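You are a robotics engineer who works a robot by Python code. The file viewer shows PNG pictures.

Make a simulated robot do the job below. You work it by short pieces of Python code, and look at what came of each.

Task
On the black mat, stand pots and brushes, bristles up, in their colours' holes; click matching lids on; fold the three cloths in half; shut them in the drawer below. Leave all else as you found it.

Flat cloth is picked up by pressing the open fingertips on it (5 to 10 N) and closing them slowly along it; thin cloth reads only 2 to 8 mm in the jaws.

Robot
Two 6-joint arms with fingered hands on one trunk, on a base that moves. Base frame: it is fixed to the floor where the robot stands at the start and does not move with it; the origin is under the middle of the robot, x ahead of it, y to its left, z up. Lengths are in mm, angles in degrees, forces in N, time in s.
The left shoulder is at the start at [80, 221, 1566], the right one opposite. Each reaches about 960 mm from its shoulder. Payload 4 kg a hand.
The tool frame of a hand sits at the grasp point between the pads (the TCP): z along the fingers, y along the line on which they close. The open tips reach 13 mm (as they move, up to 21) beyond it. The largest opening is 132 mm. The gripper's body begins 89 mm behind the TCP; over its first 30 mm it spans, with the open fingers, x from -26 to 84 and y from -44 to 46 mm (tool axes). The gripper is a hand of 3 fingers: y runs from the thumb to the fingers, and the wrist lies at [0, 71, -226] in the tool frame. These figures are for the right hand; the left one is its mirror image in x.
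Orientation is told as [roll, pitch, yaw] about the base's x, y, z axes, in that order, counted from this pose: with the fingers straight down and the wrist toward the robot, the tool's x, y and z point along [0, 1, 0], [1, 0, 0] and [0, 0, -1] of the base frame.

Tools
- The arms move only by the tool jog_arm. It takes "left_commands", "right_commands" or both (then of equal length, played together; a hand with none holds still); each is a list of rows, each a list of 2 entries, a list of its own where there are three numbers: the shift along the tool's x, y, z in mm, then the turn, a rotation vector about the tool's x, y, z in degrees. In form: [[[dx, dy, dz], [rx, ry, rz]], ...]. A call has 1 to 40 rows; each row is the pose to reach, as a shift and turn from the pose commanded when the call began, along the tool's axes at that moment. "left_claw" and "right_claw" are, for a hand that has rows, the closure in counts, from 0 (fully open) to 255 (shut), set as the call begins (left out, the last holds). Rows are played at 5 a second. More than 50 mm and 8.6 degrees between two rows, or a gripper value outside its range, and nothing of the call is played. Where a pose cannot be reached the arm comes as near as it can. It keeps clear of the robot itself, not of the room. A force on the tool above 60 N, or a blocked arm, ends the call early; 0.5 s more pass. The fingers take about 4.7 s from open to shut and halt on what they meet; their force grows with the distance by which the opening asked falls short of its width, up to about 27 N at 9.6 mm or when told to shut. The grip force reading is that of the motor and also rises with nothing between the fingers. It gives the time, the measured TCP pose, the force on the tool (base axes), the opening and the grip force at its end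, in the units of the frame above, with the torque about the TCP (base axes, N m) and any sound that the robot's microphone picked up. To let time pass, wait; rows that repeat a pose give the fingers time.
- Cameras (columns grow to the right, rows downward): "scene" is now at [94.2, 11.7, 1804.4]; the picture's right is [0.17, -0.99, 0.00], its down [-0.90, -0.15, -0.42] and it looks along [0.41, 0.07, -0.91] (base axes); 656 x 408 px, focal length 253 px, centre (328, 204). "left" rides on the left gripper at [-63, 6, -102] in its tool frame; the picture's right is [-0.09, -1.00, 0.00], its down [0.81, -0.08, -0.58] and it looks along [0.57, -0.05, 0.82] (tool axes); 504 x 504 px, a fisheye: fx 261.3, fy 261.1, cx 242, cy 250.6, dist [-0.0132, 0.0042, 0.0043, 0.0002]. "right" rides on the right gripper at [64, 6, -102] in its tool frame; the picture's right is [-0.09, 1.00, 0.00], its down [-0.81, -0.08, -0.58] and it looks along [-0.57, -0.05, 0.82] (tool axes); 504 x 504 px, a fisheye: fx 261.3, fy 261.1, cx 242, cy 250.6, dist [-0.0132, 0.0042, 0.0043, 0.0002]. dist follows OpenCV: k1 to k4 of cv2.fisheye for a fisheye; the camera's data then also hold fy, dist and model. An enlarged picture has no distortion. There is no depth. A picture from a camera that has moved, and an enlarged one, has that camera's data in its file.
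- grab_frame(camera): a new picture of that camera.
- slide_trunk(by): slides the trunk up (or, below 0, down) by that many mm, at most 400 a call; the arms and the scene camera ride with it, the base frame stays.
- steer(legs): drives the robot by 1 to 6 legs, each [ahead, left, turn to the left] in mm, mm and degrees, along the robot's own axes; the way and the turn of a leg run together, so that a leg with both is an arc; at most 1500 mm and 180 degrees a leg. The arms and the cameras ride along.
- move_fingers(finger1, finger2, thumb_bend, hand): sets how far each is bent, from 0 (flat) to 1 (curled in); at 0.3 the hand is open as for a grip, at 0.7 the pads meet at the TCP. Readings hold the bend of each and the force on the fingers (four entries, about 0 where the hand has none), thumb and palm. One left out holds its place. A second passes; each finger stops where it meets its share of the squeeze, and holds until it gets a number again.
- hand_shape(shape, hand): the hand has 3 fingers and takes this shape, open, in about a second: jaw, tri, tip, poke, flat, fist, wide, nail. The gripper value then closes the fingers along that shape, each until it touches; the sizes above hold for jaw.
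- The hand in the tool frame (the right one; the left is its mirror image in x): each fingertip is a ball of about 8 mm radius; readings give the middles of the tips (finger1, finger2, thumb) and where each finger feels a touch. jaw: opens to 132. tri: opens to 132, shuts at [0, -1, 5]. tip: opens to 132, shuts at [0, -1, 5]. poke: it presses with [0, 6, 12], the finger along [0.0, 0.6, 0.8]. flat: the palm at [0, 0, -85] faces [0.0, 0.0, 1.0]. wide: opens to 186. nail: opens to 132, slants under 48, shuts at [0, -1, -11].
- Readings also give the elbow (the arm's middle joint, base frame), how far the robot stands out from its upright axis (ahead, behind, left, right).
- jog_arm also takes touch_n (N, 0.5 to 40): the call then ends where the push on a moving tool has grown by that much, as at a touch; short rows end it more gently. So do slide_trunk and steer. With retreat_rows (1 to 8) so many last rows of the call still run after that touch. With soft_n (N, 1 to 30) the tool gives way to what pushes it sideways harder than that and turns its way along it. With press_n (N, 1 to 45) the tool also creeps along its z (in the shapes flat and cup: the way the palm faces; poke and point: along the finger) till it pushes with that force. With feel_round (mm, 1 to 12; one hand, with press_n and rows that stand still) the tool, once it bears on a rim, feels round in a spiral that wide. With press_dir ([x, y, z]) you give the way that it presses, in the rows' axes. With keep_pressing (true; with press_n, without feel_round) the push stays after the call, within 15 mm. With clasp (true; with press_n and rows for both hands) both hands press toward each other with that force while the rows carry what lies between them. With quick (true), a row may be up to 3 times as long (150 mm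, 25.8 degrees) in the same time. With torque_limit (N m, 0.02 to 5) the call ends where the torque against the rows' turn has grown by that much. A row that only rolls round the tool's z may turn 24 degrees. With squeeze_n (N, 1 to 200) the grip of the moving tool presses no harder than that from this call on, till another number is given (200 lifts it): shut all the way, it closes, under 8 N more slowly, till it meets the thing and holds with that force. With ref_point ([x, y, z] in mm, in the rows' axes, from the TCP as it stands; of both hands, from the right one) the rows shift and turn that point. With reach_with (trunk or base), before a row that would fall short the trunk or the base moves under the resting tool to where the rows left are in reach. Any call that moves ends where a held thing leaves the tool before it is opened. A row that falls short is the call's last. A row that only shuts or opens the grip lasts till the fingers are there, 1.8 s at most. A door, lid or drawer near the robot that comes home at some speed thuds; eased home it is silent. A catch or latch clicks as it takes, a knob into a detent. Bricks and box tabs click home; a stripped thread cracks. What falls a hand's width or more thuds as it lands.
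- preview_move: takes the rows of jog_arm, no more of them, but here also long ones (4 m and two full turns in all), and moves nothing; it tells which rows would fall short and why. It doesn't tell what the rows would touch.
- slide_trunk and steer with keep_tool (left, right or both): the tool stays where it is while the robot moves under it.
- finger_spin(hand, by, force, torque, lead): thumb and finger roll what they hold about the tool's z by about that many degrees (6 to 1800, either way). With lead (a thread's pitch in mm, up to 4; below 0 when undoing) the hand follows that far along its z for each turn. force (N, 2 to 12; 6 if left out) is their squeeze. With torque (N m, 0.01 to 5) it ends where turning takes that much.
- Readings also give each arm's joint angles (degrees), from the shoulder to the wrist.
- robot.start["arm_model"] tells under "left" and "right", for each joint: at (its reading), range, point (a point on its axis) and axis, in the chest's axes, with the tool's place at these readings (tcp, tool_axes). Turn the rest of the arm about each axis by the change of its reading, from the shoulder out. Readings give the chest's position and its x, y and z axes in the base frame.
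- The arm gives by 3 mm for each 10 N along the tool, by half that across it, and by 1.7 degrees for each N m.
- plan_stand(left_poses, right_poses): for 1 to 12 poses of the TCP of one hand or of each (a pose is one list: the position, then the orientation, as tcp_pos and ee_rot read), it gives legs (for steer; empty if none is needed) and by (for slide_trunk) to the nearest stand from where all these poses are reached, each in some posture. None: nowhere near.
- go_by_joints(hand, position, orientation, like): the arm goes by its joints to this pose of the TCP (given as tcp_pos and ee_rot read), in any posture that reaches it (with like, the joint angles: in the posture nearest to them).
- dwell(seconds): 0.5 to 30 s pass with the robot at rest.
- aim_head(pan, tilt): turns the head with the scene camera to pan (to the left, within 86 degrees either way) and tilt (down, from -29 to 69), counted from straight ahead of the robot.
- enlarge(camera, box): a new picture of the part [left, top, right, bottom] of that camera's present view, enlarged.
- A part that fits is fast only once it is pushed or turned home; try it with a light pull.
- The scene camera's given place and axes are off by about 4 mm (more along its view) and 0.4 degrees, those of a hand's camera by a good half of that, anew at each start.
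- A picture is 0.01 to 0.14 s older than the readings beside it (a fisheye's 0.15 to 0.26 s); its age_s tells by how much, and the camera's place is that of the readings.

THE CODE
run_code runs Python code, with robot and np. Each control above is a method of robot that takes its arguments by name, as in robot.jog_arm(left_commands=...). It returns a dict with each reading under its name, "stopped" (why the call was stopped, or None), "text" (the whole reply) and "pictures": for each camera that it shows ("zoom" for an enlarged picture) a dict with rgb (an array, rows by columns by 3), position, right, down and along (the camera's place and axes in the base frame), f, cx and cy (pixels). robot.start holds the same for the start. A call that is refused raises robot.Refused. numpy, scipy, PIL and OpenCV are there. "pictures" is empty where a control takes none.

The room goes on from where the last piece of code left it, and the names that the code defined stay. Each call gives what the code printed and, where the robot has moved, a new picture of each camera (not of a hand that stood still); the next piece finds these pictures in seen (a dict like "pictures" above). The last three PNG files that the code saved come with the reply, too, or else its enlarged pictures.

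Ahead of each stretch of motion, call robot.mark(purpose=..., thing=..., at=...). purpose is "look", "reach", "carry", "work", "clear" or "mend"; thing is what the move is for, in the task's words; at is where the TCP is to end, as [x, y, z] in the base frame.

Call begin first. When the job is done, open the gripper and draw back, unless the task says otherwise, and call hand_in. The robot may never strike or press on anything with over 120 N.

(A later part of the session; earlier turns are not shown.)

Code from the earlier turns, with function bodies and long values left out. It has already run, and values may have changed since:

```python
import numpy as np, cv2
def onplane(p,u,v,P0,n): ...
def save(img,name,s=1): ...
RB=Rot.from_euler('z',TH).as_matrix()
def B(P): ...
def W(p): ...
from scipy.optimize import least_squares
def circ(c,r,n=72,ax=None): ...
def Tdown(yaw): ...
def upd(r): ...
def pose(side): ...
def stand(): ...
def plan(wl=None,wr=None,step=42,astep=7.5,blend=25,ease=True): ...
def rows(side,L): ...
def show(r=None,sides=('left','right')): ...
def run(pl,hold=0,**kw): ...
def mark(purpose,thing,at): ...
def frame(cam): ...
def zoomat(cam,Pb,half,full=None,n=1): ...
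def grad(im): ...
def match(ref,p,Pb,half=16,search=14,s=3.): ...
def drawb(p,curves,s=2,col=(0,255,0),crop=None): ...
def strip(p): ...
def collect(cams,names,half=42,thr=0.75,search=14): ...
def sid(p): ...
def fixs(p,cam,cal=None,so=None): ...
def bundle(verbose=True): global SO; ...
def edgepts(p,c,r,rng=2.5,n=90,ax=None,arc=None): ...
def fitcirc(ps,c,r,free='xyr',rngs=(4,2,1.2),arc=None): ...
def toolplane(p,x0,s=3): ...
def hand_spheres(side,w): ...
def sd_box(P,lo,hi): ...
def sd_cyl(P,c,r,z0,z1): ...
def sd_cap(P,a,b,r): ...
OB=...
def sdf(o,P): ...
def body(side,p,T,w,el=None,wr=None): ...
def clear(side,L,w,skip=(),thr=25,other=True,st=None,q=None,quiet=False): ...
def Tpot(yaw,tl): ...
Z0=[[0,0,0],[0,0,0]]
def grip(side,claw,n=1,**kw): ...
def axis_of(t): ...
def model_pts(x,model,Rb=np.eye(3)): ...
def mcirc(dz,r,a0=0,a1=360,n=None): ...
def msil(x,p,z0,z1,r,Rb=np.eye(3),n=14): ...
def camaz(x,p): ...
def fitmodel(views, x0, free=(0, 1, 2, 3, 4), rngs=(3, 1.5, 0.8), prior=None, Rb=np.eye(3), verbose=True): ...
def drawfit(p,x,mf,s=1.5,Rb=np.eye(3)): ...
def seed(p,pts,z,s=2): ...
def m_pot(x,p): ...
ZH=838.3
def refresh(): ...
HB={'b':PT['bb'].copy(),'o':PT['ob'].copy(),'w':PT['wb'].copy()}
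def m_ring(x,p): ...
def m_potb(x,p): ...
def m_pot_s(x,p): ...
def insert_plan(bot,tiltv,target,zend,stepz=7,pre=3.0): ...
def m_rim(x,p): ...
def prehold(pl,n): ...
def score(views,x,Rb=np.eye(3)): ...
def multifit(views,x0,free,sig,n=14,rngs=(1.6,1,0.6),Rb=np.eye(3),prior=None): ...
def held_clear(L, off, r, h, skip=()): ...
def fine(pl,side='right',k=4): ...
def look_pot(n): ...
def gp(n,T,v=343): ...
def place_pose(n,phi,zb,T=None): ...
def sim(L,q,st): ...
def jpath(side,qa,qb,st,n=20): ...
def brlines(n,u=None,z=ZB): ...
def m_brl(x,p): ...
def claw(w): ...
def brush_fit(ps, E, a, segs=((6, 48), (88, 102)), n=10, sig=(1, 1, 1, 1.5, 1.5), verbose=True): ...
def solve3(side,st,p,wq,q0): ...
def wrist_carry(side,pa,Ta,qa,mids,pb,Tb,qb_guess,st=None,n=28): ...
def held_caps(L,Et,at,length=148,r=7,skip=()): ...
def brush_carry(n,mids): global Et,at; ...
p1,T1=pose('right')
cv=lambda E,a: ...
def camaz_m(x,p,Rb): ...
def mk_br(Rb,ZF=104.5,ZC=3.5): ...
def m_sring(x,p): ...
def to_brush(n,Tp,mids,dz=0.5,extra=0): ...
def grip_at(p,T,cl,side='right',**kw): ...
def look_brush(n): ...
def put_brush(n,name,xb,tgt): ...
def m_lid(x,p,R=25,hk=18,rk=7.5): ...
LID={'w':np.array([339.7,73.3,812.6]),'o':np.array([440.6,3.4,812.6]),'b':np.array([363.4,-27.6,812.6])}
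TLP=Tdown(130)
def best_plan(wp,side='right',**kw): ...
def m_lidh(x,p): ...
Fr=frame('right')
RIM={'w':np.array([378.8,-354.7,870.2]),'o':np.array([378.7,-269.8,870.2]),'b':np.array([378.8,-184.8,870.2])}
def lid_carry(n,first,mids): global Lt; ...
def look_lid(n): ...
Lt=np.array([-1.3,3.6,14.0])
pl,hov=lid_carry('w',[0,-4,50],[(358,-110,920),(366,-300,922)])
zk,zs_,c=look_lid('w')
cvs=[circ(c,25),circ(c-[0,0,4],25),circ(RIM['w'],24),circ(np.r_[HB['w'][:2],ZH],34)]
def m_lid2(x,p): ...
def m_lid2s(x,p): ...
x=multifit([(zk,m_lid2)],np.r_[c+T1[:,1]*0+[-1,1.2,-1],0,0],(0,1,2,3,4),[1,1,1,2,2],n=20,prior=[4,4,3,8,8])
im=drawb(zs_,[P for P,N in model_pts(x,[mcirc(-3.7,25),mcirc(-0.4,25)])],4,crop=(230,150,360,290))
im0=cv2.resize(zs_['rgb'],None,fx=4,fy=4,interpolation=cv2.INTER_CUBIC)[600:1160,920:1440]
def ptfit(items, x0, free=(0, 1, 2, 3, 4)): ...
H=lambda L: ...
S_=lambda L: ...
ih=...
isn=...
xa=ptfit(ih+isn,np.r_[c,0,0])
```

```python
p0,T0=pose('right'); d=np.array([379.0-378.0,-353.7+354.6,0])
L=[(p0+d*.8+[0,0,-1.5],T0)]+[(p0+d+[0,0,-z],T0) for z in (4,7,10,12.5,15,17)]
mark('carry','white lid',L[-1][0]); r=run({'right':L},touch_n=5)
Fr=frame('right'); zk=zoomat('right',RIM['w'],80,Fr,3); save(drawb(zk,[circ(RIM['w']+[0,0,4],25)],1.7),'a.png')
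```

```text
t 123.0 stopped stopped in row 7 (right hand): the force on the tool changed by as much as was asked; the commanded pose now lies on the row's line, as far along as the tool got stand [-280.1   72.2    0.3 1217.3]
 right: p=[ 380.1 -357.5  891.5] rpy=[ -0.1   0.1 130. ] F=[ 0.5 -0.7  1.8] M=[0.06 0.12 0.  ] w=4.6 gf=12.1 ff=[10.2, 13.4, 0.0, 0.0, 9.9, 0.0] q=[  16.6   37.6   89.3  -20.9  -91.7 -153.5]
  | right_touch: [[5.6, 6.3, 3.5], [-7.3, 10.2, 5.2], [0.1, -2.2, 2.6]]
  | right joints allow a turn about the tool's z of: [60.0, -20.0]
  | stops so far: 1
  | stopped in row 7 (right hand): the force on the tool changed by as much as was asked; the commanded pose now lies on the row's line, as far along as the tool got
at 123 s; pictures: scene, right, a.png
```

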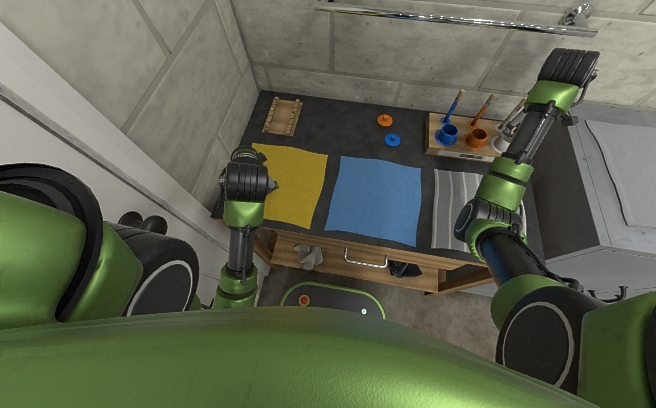

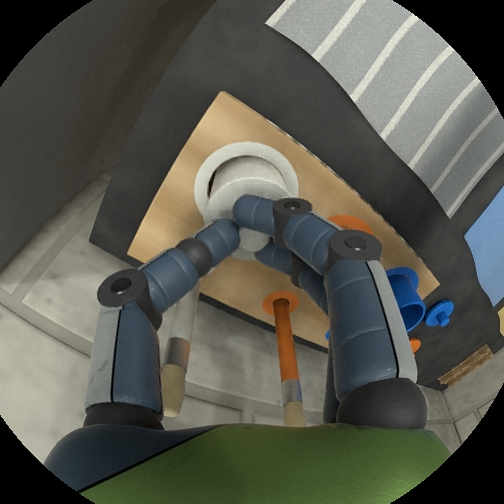

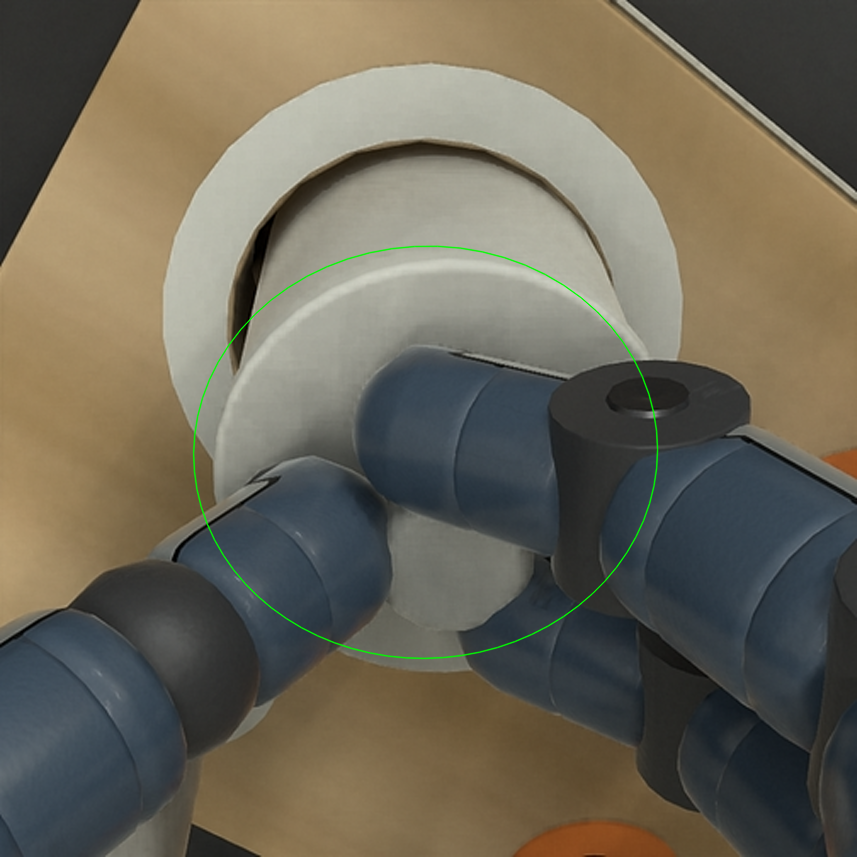

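```python
mark('work','white lid',pose('right')[0]-[0,0,4])
r=upd(robot.jog_arm(right_commands=[[[0,-1.2,0],[0,0,0]]]*8,press_n=24)); show(r,('right',))
Fr=frame('right'); zk=zoomat('right',RIM['w'],80,Fr,3); save(drawb(zk,[circ(RIM['w']+[0,0,4],25)],1.7),'a.png')
Fs=frame('scene'); zs_=zoomat('scene',RIM['w'],55,Fs,3); save(drawb(zs_,[],4,crop=(200,120,400,300)),'b.png',1.3)
```

```text
t 124.8 stopped None stand [-283.    73.7    0.3 1217.5]
 right: p=[ 380.8 -358.2  887.7] rpy=[ -0.5   0.5 129.9] F=[-1.2 -1.9 22.8] M=[ 0.13  0.07 -0.01] w=7.3 gf=11.8 ff=[11.8, 13.5, 0.0, 0.0, 15.2, 0.0] q=[  16.7   37.4   88.5  -20.8  -90.4 -153. ]
  | right_touch: [[5.9, 4.5, 1.8], [-6.8, 9.5, 3.3], [0.0, -2.2, 3.6]]
  | right joints allow a turn about the tool's z of: [60.0, -20.0]
  | heard: snap
  | stops so far: 1
at 125 s; pictures: scene, right, a.png, b.png
```

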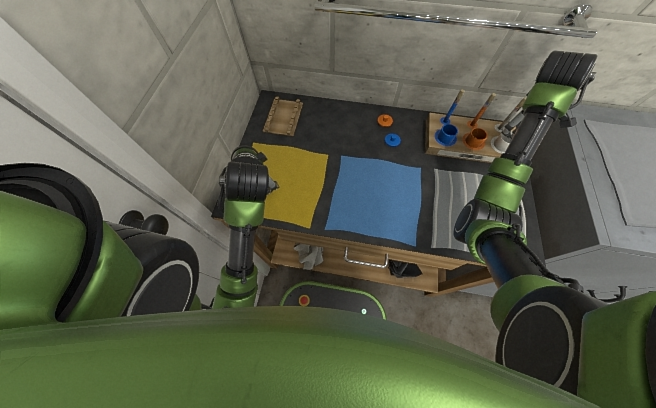

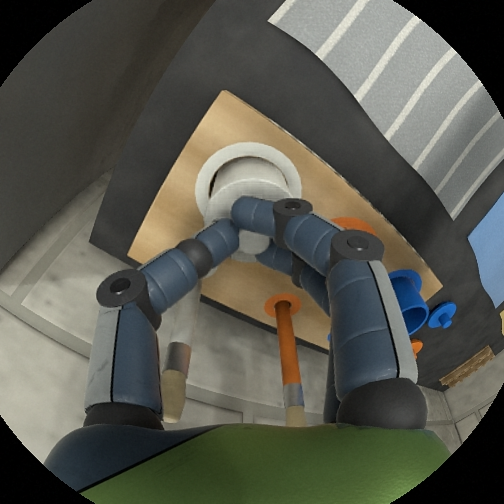

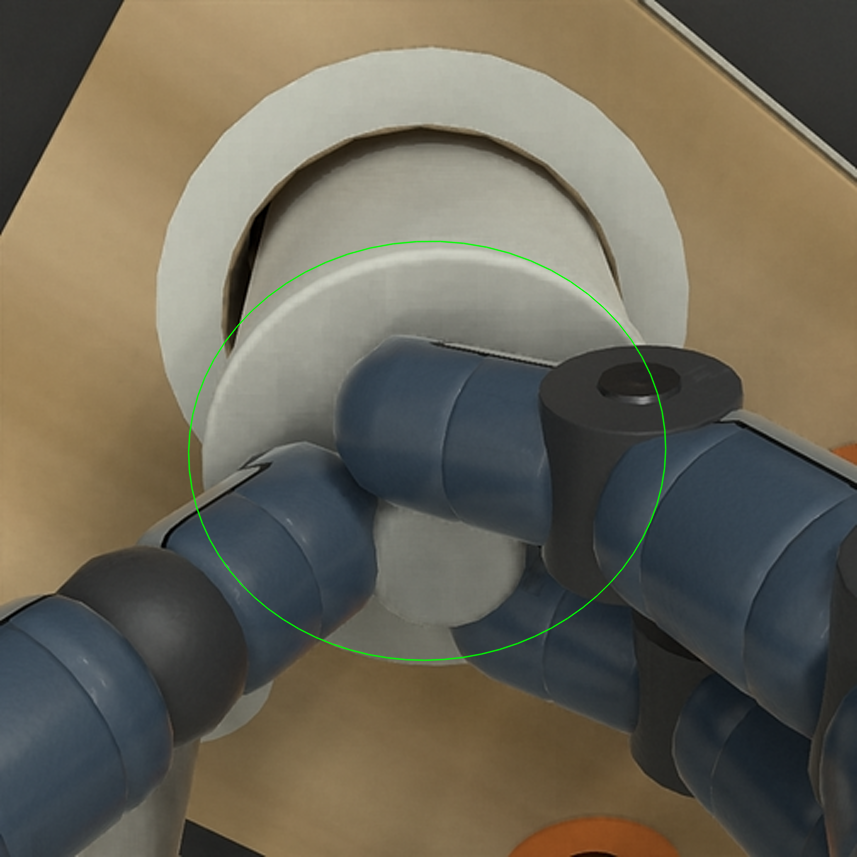

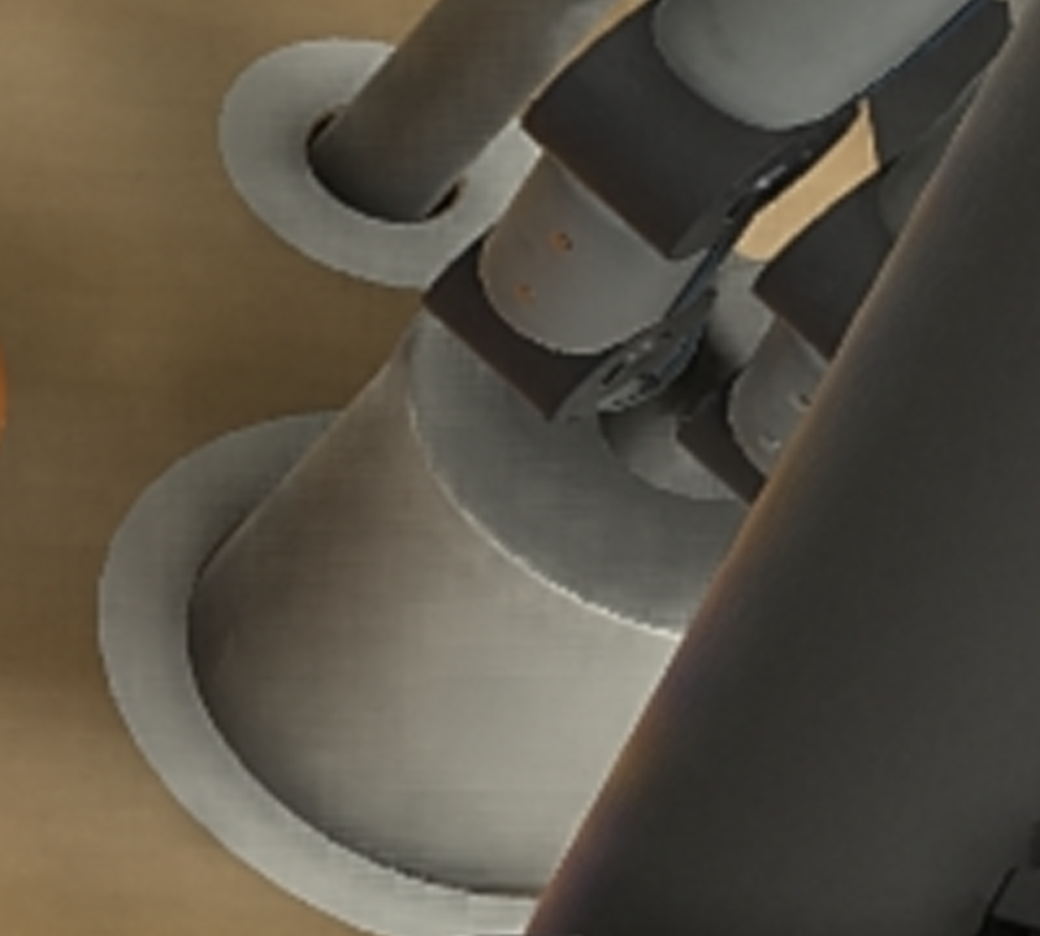

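```python
mark('work','white lid',pose('right')[0]+[0,0,6])
r=upd(robot.jog_arm(right_commands=[[[0,0,-z],[0,0,0]] for z in (5,10,14,14)])); show(r,('right',))
Fs=frame('scene'); zs2=zoomat('scene',RIM['w'],55,Fs,3); save(drawb(zs2,[],4,crop=(200,120,400,300)),'b.png',1.3)
```

```text
t 125.7 stopped None stand [-280.3   72.4    0.3 1217.1]
 right: p=[ 381.1 -358.   889.6] rpy=[  0.   -0.1 129.9] F=[-0.1 -0.4  2.9] M=[0.08 0.03 0.  ] w=6.6 gf=12.0 ff=[10.0, 11.5, 0.1, 0.0, 9.9, 0.1] q=[  16.6   37.8   88.7  -20.9  -91.4 -153.3]
  | right_touch: [[5.8, 5.7, 2.9], [-6.9, 12.0, 4.4], [-0.4, -2.4, 2.4]]
  | right joints allow a turn about the tool's z of: [60.0, -20.0]
  | stops so far: 1
at 126 s; pictures: scene, b.png
```

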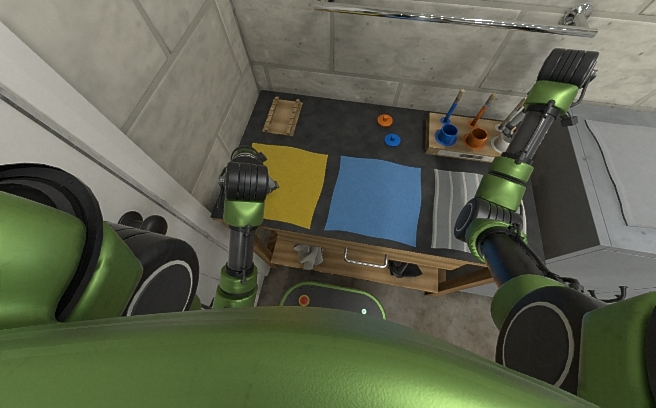

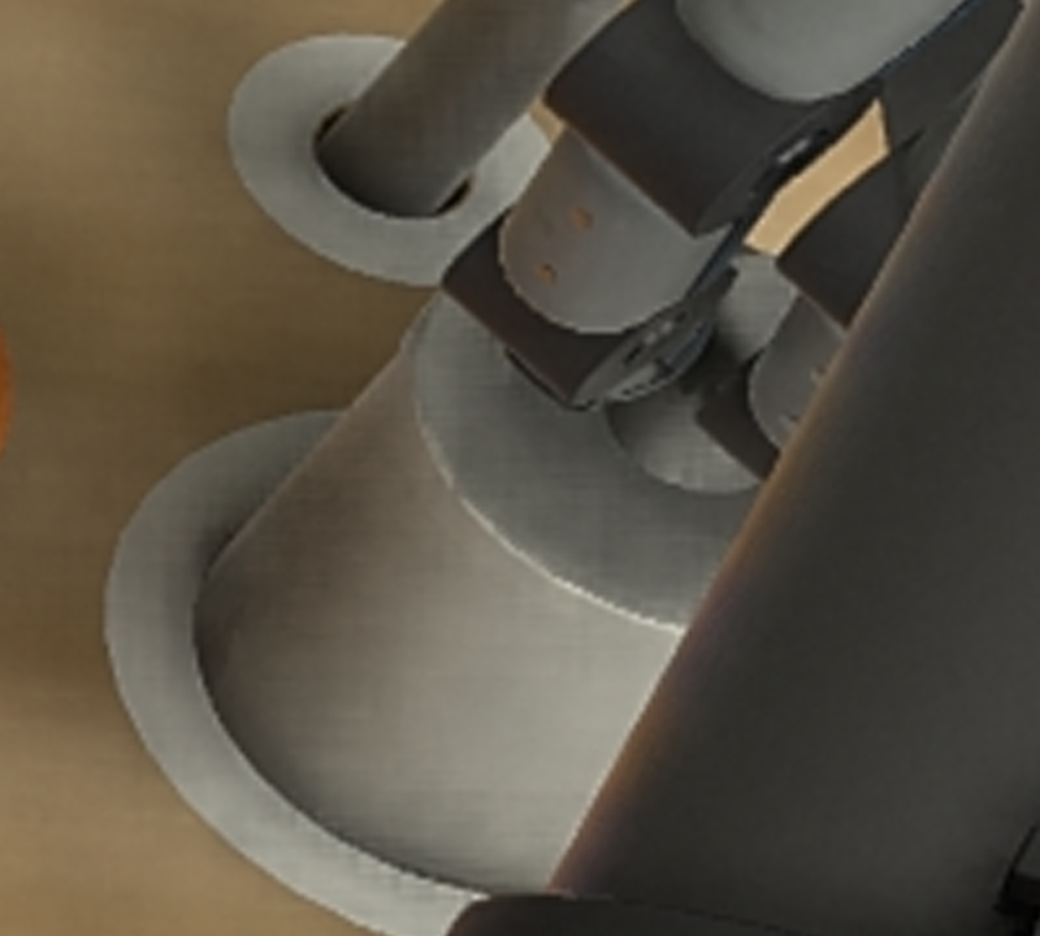

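```python
r=upd(robot.jog_arm(right_commands=[[[0,0,-z],[0,0,0]] for z in (4,7.5,7.5)])); show(r,('right',))
Fs=frame('scene'); zs2=zoomat('scene',RIM['w'],55,Fs,3); save(drawb(zs2,[],4,crop=(200,120,400,300)),'b.png',1.3)
```

```text
t 126.5 stopped None stand [-280.    72.3    0.3 1217.3]
 right: p=[ 380.6 -358.4  896.5] rpy=[  0.    0.  129.9] F=[ 0.5  0.3 -0.8] M=[0.06 0.06 0.01] w=5.9 gf=12.3 ff=[9.4, 10.6, 0.0, 0.0, 8.8, 0.1] q=[  16.6   38.2   89.2  -20.9  -92.2 -153.7]
  | right_touch: [[6.3, 5.3, 2.9], [-6.6, 10.7, 4.8], [0.3, -1.4, 3.2]]
  | right joints allow a turn about the tool's z of: [60.0, -20.0]
  | stops so far: 1
at 127 s; pictures: scene, right, b.png
```

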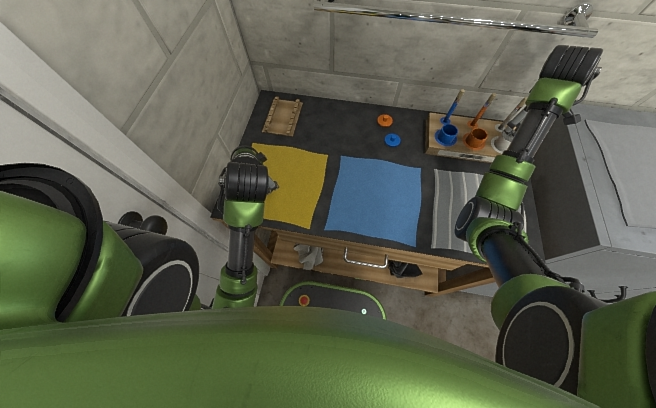

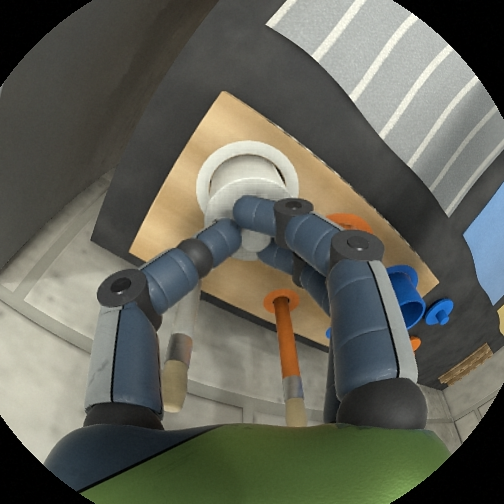

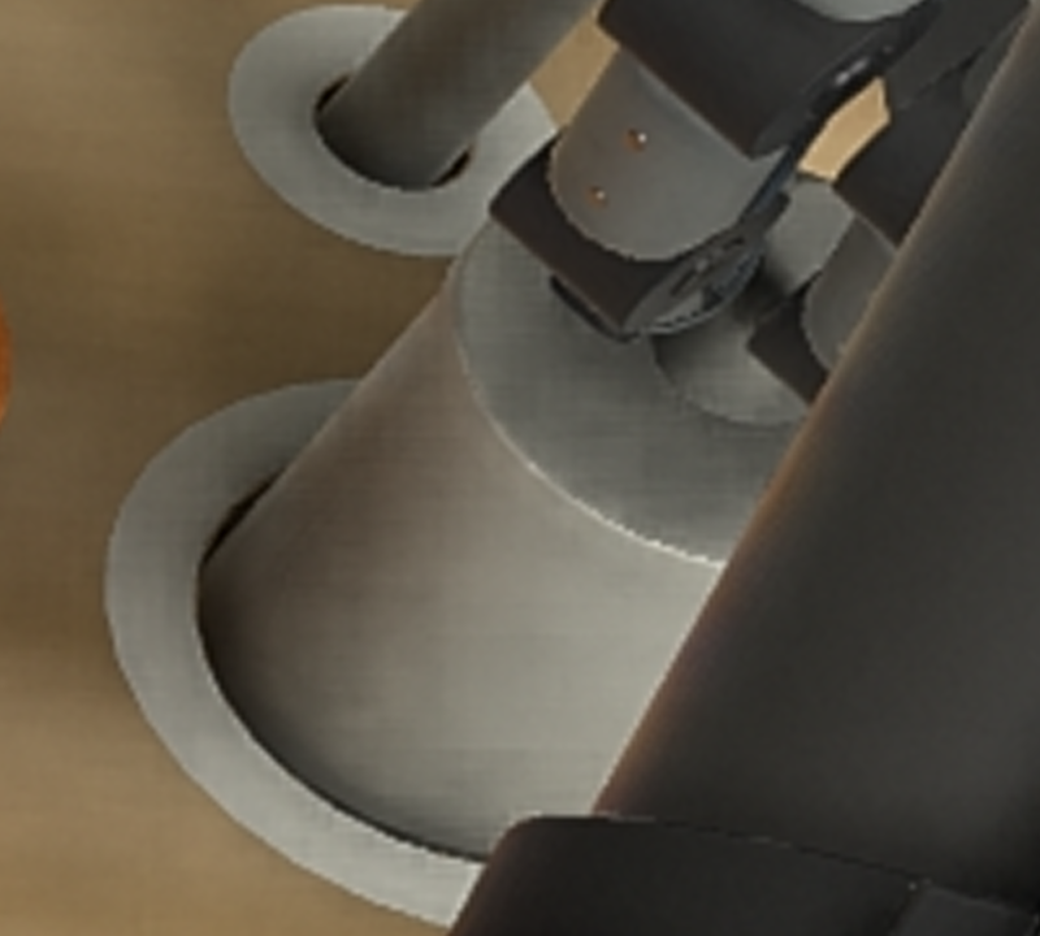

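```python
mark('work','white lid',pose('right')[0]-[0,0,7])
r=upd(robot.jog_arm(right_commands=[[[0,0,z],[0,0,0]] for z in (4,7)])); show(r,('right',))
mark('clear','white lid',pose('right')[0]); r=grip('right',claw(28))
OB['potw']=('cyl',RIM['w'].copy(),25,810,874.5); OB['knobw']=('cyl',RIM['w'].copy(),8,810,890.5); OB.pop('lidw')
LID['o']=np.array([441.4,3.3,812.6]); LID['b']=np.array([363.9,-27.6,812.6])
def to_lid(n,TL,mids):
    p0,T0=pose('right'); g=LID[n]+[0,0,13.6]-TL[:,1]*2.0
    pl=plan(wr=[(p0+[-3,0,38],T0)]+[(m,TL) for m in mids]+[(g+[0,0,20],TL),(g+[0,0,3],TL)],blend=14,step=44)
    L=pl['right']; pl={'right':L[:-1]+[((L[-2][0]+2*L[-1][0])/3,L[-1][1]),L[-1]]}
    clear('right',fine(pl,k=2),30); return pl,g
pl,g=to_lid('o',Tdown(148),[(372,-120,918),(405,-30,880),(434,0,856)])
```

```text
t 127.7 stopped None stand [-280.2   72.3    0.3 1217.4]
 right: p=[ 380.4 -358.   890.4] rpy=[  0.    0.  129.9] F=[ 0.3 -0.5  2.2] M=[0.1  0.03 0.  ] w=6.6 gf=11.7 ff=[9.5, 11.1, 0.0, 0.0, 10.2, 0.0] q=[  16.6   37.7   89.   -21.   -91.5 -153.4]
  | right_touch: [[6.1, 5.3, 1.5], [-7.4, 10.7, 5.0], [-0.2, -1.6, 2.8]]
  | right joints allow a turn about the tool's z of: [60.0, -20.0]
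  | stops so far: 1
t 130.1 stopped None stand [-280.    72.2    0.3 1217.4]
 right: p=[ 380.8 -358.6  889.9] rpy=[  0.   0. 130.] F=[0.5 0.1 0.2] M=[-0.    0.08  0.  ] w=29.7 gf=0.1 ff=[0.0, 0.0, 0.0, 0.0, 0.0, 0.0] q=[  16.6   37.7   88.8  -21.   -91.4 -153.4]
  | right joints allow a turn about the tool's z of: [60.0, -20.0]
  | stops so far: 1
[[11.9, 21.5, 5.0], [-11.5, 22.4, 4.5], [-0.3, -23.5, 4.1]]
 right n=26 ikerr=0.0 qmin=[ -18.   35.   68.  -30. -100. -155.] qmax=[  16.   43.   99.  -21.  -84. -134.] dq=5 {'lido': (3.6, 'tip', 25), 'knobw': (7.1, 'tip', 0), 'knobo': (7.4, 'tip', 25), 'brb': (12.5, 'fing', 11), 'mat': (13.2, 'tip', 25), 'potw': (13.9, 'tip', 0), 'bro': (15.2, 'fing', 7), 'brw': (17.1, 'fing', 3), 'rail': (22.2, 'wrist', 21)}
at 130 s; pictures: scene, right
```

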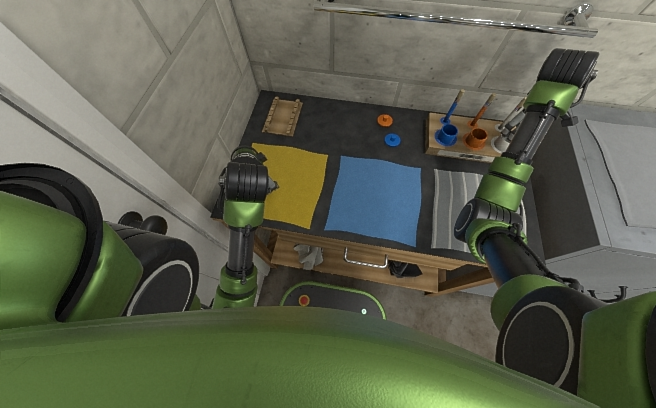

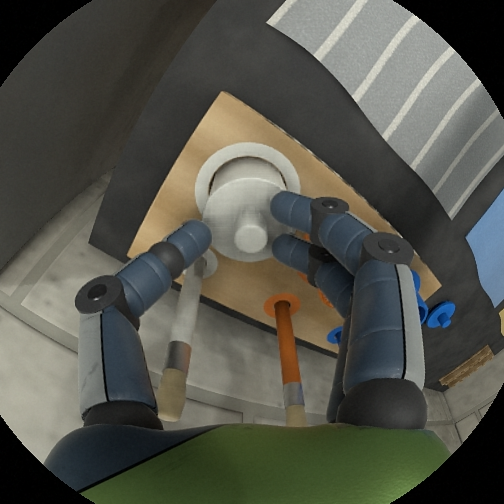

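```python
pl,g=to_lid('o',Tdown(148),[(356,-130,918),(400,-35,882),(434,0,856)])
def take_lid(n,name,pl,g,sq=6):
    global Lt
    mark('reach',name,g); r=run(pl,hold=1)
    Fr=frame('right'); zk=zoomat('right',LID[n]+[0,0,5],75,Fr,2)
    x=multifit([(zk,m_lidh)],np.r_[LID[n],0,0],(0,1),[1.5,1.5,1,1,1],n=8)
    p0,T0=pose('right'); 
    if np.linalg.norm(x[:2]-LID[n][:2])>4: print('check'); save(drawfit(zk,x,m_lidh,2),'a.png'); return False
    g2=np.r_[x[:2],826.0]-T0[:,1]*2.5+T0[:,0]*0.6
    rw=rows('right',[(g2,T0)]); r=upd(robot.jog_arm(right_commands=rw*8,right_claw=255,squeeze_n=sq)); show(r,('right',)); print(r['right_fingertips'])
    Fr=frame('right'); zk=zoomat('right',LID[n]+[0,0,5],75,Fr,2)
    x2=multifit([(zk,m_lidh)],x,(0,1),[1,1,1,1,1],n=6); save(drawfit(zk,x2,m_lidh,1.5),'a.png')
    p0,T0=pose('right'); Lt=T0.T@(x2[:3]-p0); print('in tool',Lt); return True
ok=take_lid('o','orange lid',pl,g)
```

```text
right n=26 ikerr=0.0 qmin=[ -18.   33.   68.  -30. -101. -155.] qmax=[  16.   43.  103.  -21.  -84. -134.] dq=5 {'lido': (3.6, 'tip', 25), 'knobw': (7.1, 'tip', 0), 'knobo': (7.4, 'tip', 25), 'mat': (13.2, 'tip', 25), 'potw': (14.1, 'tip', 0), 'brw': (19.0, 'fing', 3), 'rail': (22.1, 'wrist', 21), 'bro': (22.7, 'fing', 7)}
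t 133.6 stopped None stand [-279.9   73.4    0.3 1217.4]
 right: p=[443.7   3.  828.7] rpy=[  0.3   0.  148. ] F=[-0.1 -0.3  0.1] M=[ 0.06 -0.01  0.01] w=29.7 gf=0.1 ff=[0.0, 0.0, 0.0, 0.0, 0.1, 0.1] q=[ -17.6   42.4   69.1  -29.8  -84.  -134.4]
  | right joints allow a turn about the tool's z of: [70.0, -30.0]
  | stops so far: 1
  score 5.78 [441.56   3.04 812.6    0.     0.  ]
  score 5.78 [441.54   3.02 812.6    0.     0.  ]
  score 5.78 [441.54   3.02 812.6    0.     0.  ]
t 135.6 stopped None stand [-280.4   73.5    0.3 1217.4]
 right: p=[443.8   0.4 826.7] rpy=[  0.2   0.  148. ] F=[0.  0.5 2.6] M=[0.02 0.1  0.  ] w=7.3 gf=6.3 ff=[3.8, 3.5, 0.0, 0.1, 4.9, 0.0] q=[ -17.3   42.2   69.   -29.7  -83.7 -134.5]
  | right_touch: [[6.9, 6.9, 9.3], [-7.5, 6.9, 8.1], [-0.1, -6.4, 3.9]]
  | right joints allow a turn about the tool's z of: [70.0, -30.0]
  | stops so far: 1
[[11.5, 8.9, 4.7], [-12.5, 10.0, 4.6], [-0.7, -13.3, 3.5]]
  score 5.67 [442.88   1.91 812.6    0.     0.  ]
  score 5.66 [442.87   1.91 812.6    0.     0.  ]
  score 5.64 [442.86   1.92 812.6    0.     0.  ]
in tool [-0.8  1.6 14.1]
at 136 s; pictures: scene, right, a.png
```

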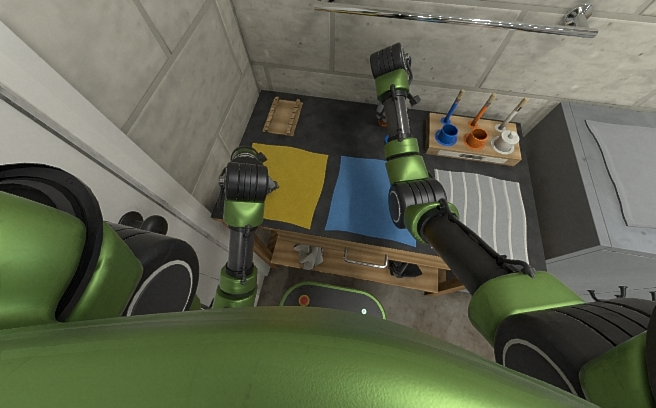

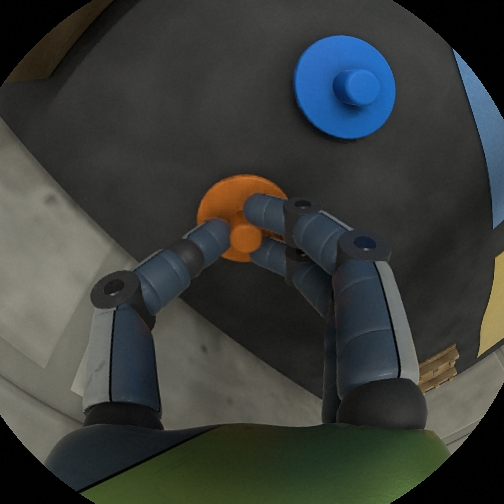

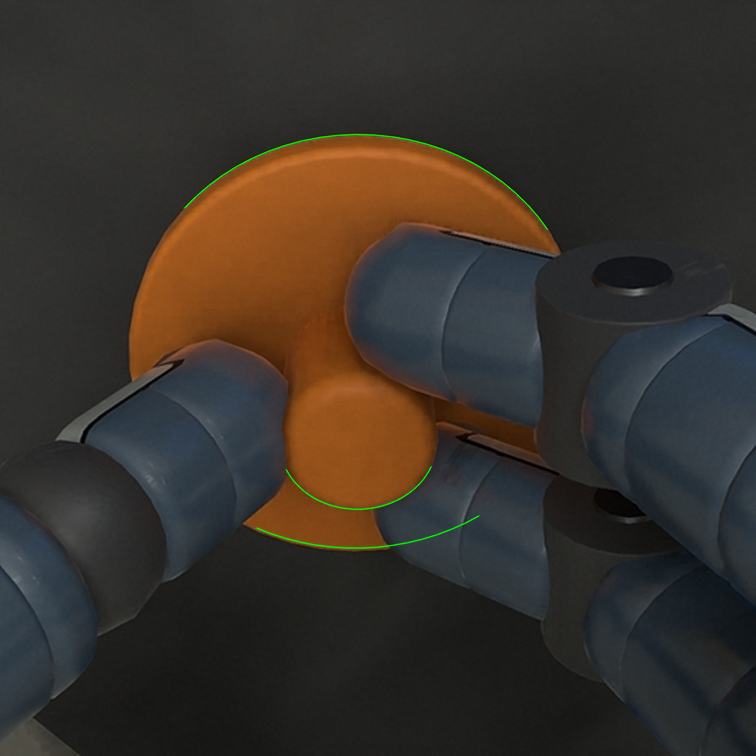

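```python
Fr=frame('right'); zz=zoomat('right',LID['b'],62,Fr,2); x=multifit([(zz,lambda x,p:m_lid(x,p)[:2])],np.r_[LID['b'],0,0],(0,1),[1,1,1,1,1],n=5)
p0,T0=pose('right'); hov=RIM['o']+[0,0,18.5]-TLP@Lt
pl=plan(wr=[(p0+[-4,0,26],T0),((395,-35,890),Tdown(143)),((362,-130,920),TLP),(hov+[-4,12,15],TLP),(hov,TLP)],blend=16,step=42)
clear('right',fine(pl,k=2),10,skip=['lido','knobo','mat']); held_clear(fine(pl),Lt+[0,0,12.3],25,12,skip=['lido','knobo','mat'])
def m_lid3(x,p):
    a=camaz(x,p); return [mcirc(-3.7,25,a-35,a+75),mcirc(-0.4,25,a+160,a+183),mcirc(15.5,7.8,a+135,a+225)]
def measure_lid(n):
    zk,zs_,c=look_lid(n)
    x=multifit([(zk,m_lid3)],np.r_[c,0,0],(0,1,2,3,4),[.8,.8,.5,1,1],n=14,rngs=(1.2,.8,.5),prior=[2,2,.8,3,3])
    xr=multifit([(zk,m_ring)],np.r_[HB[n][:2],ZH,0,0],(0,1),[1,1,1,1,1],n=3)
    def m_pr(x,p): a=camaz(x,p); return [mcirc(-0.8,24,a-50,a+50)]+msil(x,p,-28,-16,24,n=8)
    xp=multifit([(zk,m_pr)],np.r_[RIM[n],0,0],(0,1),[1,1,1,1,1],n=6,rngs=(1.2,.8,.5))
    save(np.hstack([cv2.resize(zk['rgb'],None,fx=1.7,fy=1.7,interpolation=cv2.INTER_CUBIC),drawb(zk,[P for P,N in model_pts(x,m_lid3(x,zk))+model_pts(xp,m_pr(xp,zk))],1.7)]),'a.png')
    save(drawb(zs_,[circ(x[:3],25,ax=axis_of(x[3:])[:,2]),circ(xp[:3],21)],4,crop=(230,130,420,290)),'b.png',1.2); print('pred',c); return x,xp
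mark('carry','orange lid',hov); r=run(pl,hold=2)
xl,xp=measure_lid('o')
```

```text
score 8.31 [363.32 -27.62 812.6    0.     0.  ]
  score 8.31 [363.32 -27.62 812.6    0.     0.  ]
  score 8.3 [363.32 -27.62 812.6    0.     0.  ]
 right n=20 ikerr=0.0 qmin=[ -17.   36.   70.  -34. -105. -148.] qmax=[   8.   43.   98.  -26.  -85. -135.] dq=5 {'poto': (19.3, 'tip', 19), 'rail': (21.6, 'wrist', 1), 'bro': (22.6, 'fing', 16)}
 held {'poto': (5.9, 39), 'potb': (20.7, 32)}
t 139.1 stopped None stand [-280.1   72.5    0.3 1217.4]
 right: p=[ 378.3 -271.7  901. ] rpy=[ -0.2   0.2 130.1] F=[-0.3 -0.   0.2] M=[ 0.03 -0.04  0.  ] w=6.6 gf=6.4 ff=[2.3, 2.3, 0.1, 0.0, 5.2, 0.0] q=[   7.8   35.8   94.6  -26.   -97.3 -148.5]
  | right_touch: [[6.3, 6.1, 4.4], [-7.1, 7.1, 4.8], [0.0, -6.7, 5.2]]
  | right joints allow a turn about the tool's z of: [40.0, -30.0]
  | stops so far: 1
  score 5.0 [ 380.17 -269.04  883.25   -3.19   -3.42]
  score 5.0 [ 380.19 -269.05  883.24   -3.28   -3.49]
  score 5.0 [ 380.18 -269.04  883.25   -3.2    -3.44]
  score 5.91 [ 378.76 -269.65  838.3     0.      0.  ]
  score 5.91 [ 378.76 -269.66  838.3     0.      0.  ]
  score 5.91 [ 378.76 -269.65  838.3     0.      0.  ]
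  score 5.19 [ 378.55 -268.47  870.2     0.      0.  ]
  score 5.19 [ 378.55 -268.47  870.2     0.      0.  ]
  score 5.19 [ 378.55 -268.47  870.2     0.      0.  ]
pred [ 377.9 -269.9  886.9]
at 139 s; pictures: scene, right, a.png, b.png
```

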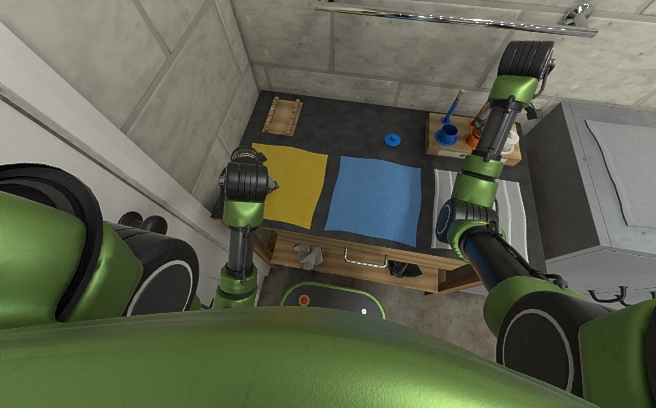

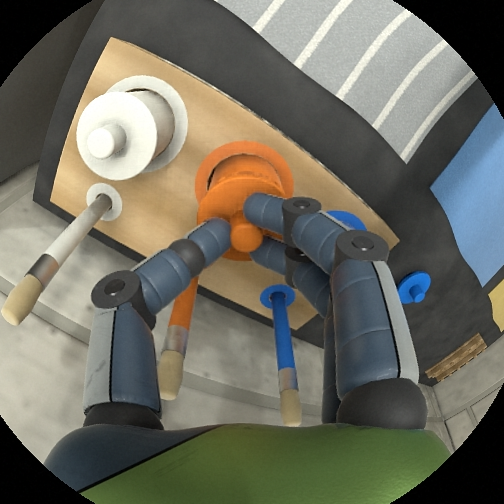

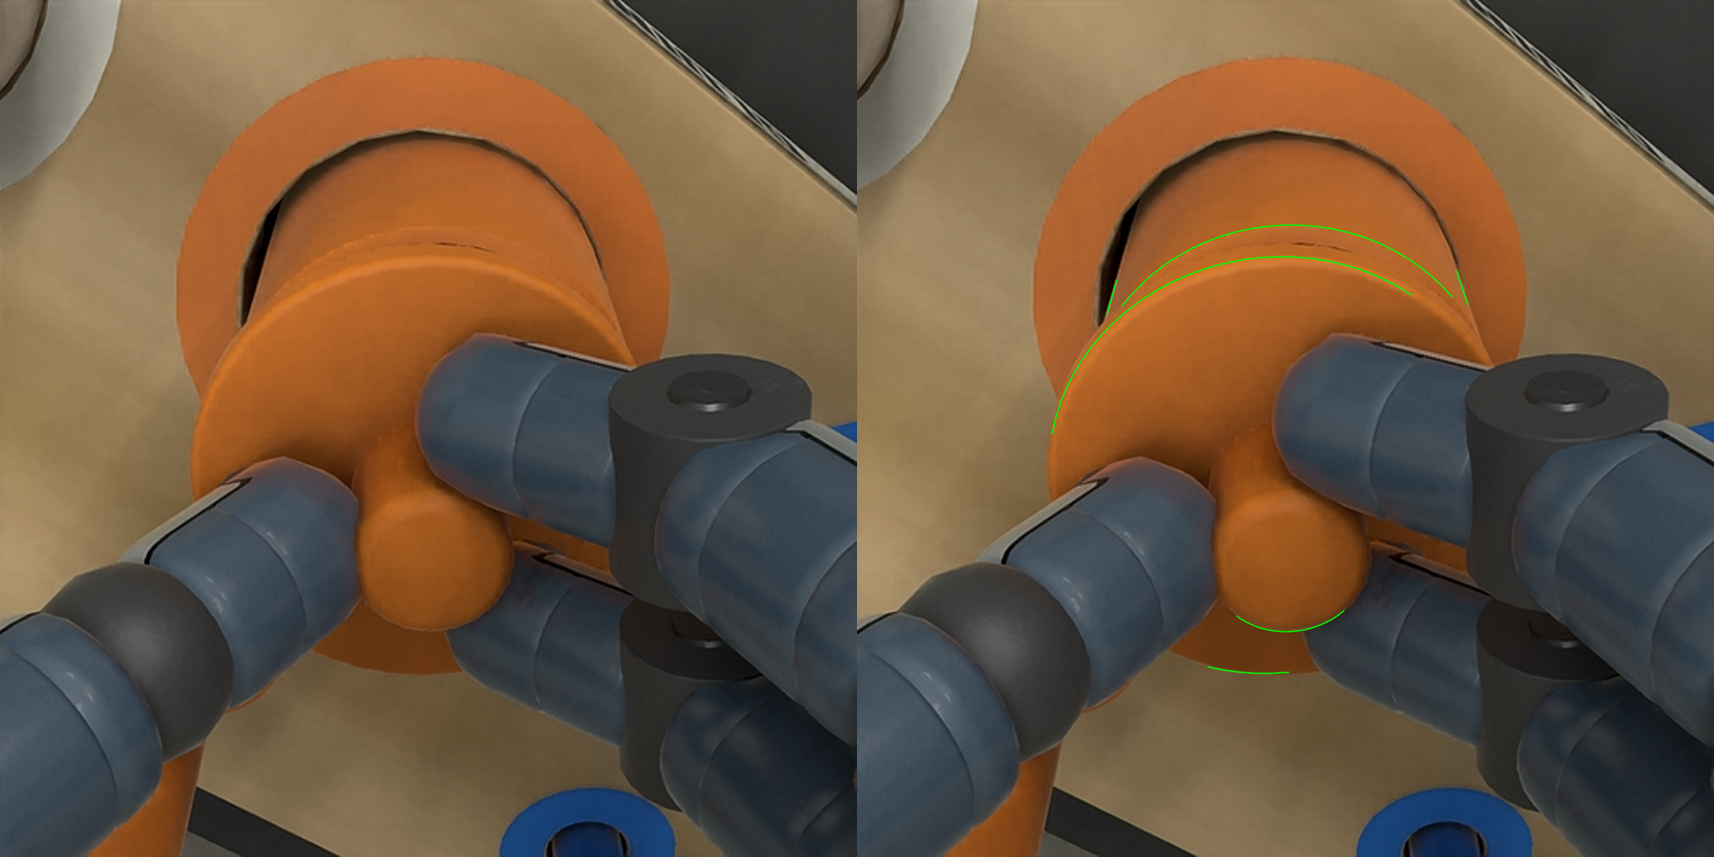

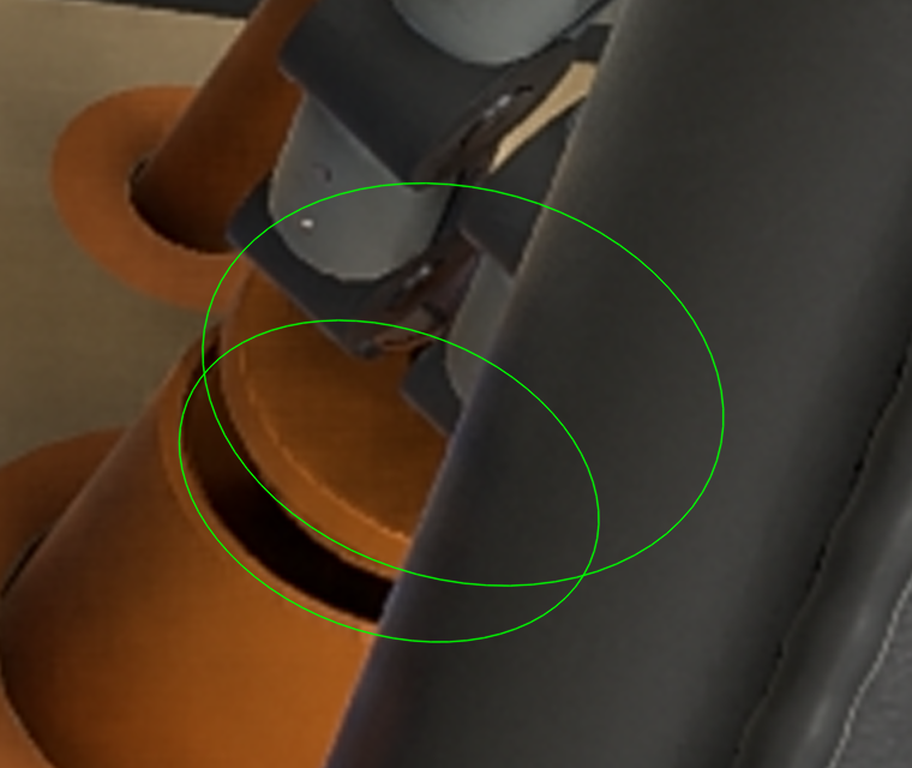

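```python
def set_lid(name,d):
    p0,T0=pose('right'); d=np.array([*d,0.]); dz=p0[2]-888.0
    L=[(p0+d*.8+[0,0,-1.5],T0)]+[(p0+d+[0,0,-z],T0) for z in np.linspace(4.5,dz,4)]
    mark('carry',name,L[-1][0]); r=run({'right':L},touch_n=5)
    if pose('right')[0][2]>892.5: print('high'); return False
    mark('work',name,pose('right')[0]-[0,0,2])
    r=upd(robot.jog_arm(right_commands=[Z0]*7,press_n=24)); show(r,('right',)); return 'snap' in r['text']
print(set_lid('orange lid',(0.7,0.9)))
```

```text
t 140.5 stopped None stand [-280.4   72.6    0.3 1217.5]
 right: p=[ 378.6 -270.2  890.1] rpy=[ -0.2   0.2 130. ] F=[ 0.5 -0.6  2.7] M=[0.08 0.09 0.01] w=6.6 gf=5.6 ff=[4.1, 3.0, 0.0, 0.0, 5.8, 0.0] q=[   7.6   34.9   94.   -26.   -96.1 -147.8]
  | right_touch: [[8.1, 7.7, 9.9], [-7.5, 5.9, 6.2], [-0.3, -5.8, 4.0]]
  | right joints allow a turn about the tool's z of: [40.0, -30.0]
  | stops so far: 1
t 142.1 stopped None stand [-283.3   73.8    0.3 1217.5]
 right: p=[ 378.8 -270.1  888. ] rpy=[ -0.4   0.4 130. ] F=[-1.9 -0.6 23.2] M=[0.02 0.15 0.01] w=8.2 gf=6.3 ff=[10.0, 7.6, 0.0, 0.1, 15.7, 0.1] q=[   7.7   34.8   93.3  -25.9  -95.3 -147.4]
  | right_touch: [[11.8, 7.1, 12.7], [-8.9, 7.3, 11.0], [0.6, -10.0, 8.0]]
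  | right joints allow a turn about the tool's z of: [50.0, -30.0]
  | heard: snap
  | stops so far: 1
True
at 142 s; pictures: scene, right
```

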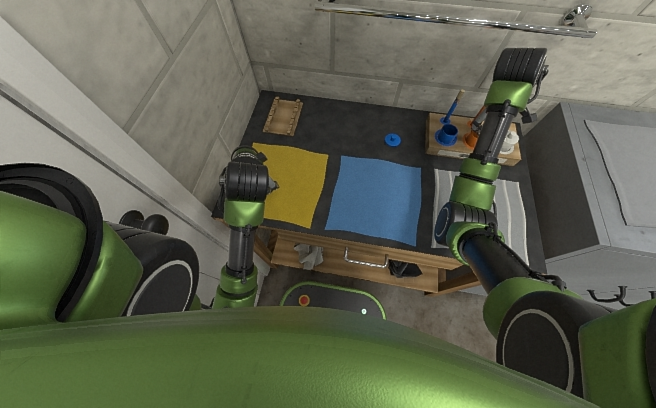

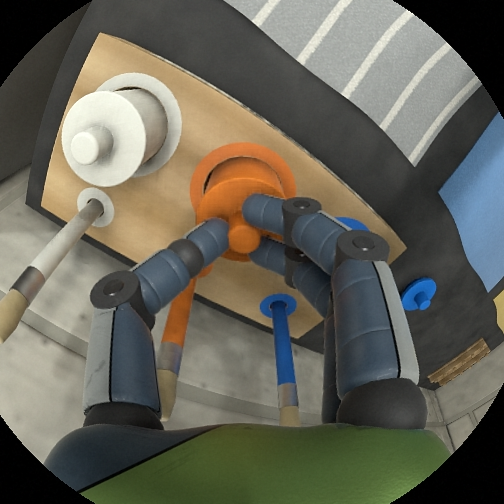

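```python
def pull_check(n,name):
    mark('work',name,pose('right')[0]+[0,0,7])
    r=upd(robot.jog_arm(right_commands=[[[0,0,-z],[0,0,0]] for z in (7,14,19,21.5,21.5)])); show(r,('right',))
    Fs=frame('scene'); zs2=zoomat('scene',RIM[n],55,Fs,3); Fr=frame('right'); zk=zoomat('right',RIM[n],80,Fr,3)
    a=drawb(zs2,[],4,crop=(200,120,400,300)); b=cv2.resize(zk['rgb'],(720,720),interpolation=cv2.INTER_CUBIC); save(np.hstack([a,b]),'b.png')
pull_check('o','orange lid')
```

```text
t 143.3 stopped None stand [-280.1   72.5    0.3 1217.3]
 right: p=[ 379.2 -269.9  896.8] rpy=[ -0.2  -0.1 130. ] F=[-0.1  0.1 -0.7] M=[-0.   -0.01  0.  ] w=6.3 gf=6.1 ff=[2.6, 2.8, 0.0, 0.0, 5.9, 0.0] q=[   7.7   35.7   94.   -25.8  -97.1 -148.1]
  | right_touch: [[6.5, 6.0, 4.8], [-7.2, 5.9, 4.8], [0.1, -5.6, 4.0]]
  | right joints allow a turn about the tool's z of: [40.0, -30.0]
  | stops so far: 1
at 143 s; pictures: scene, right, b.png
```

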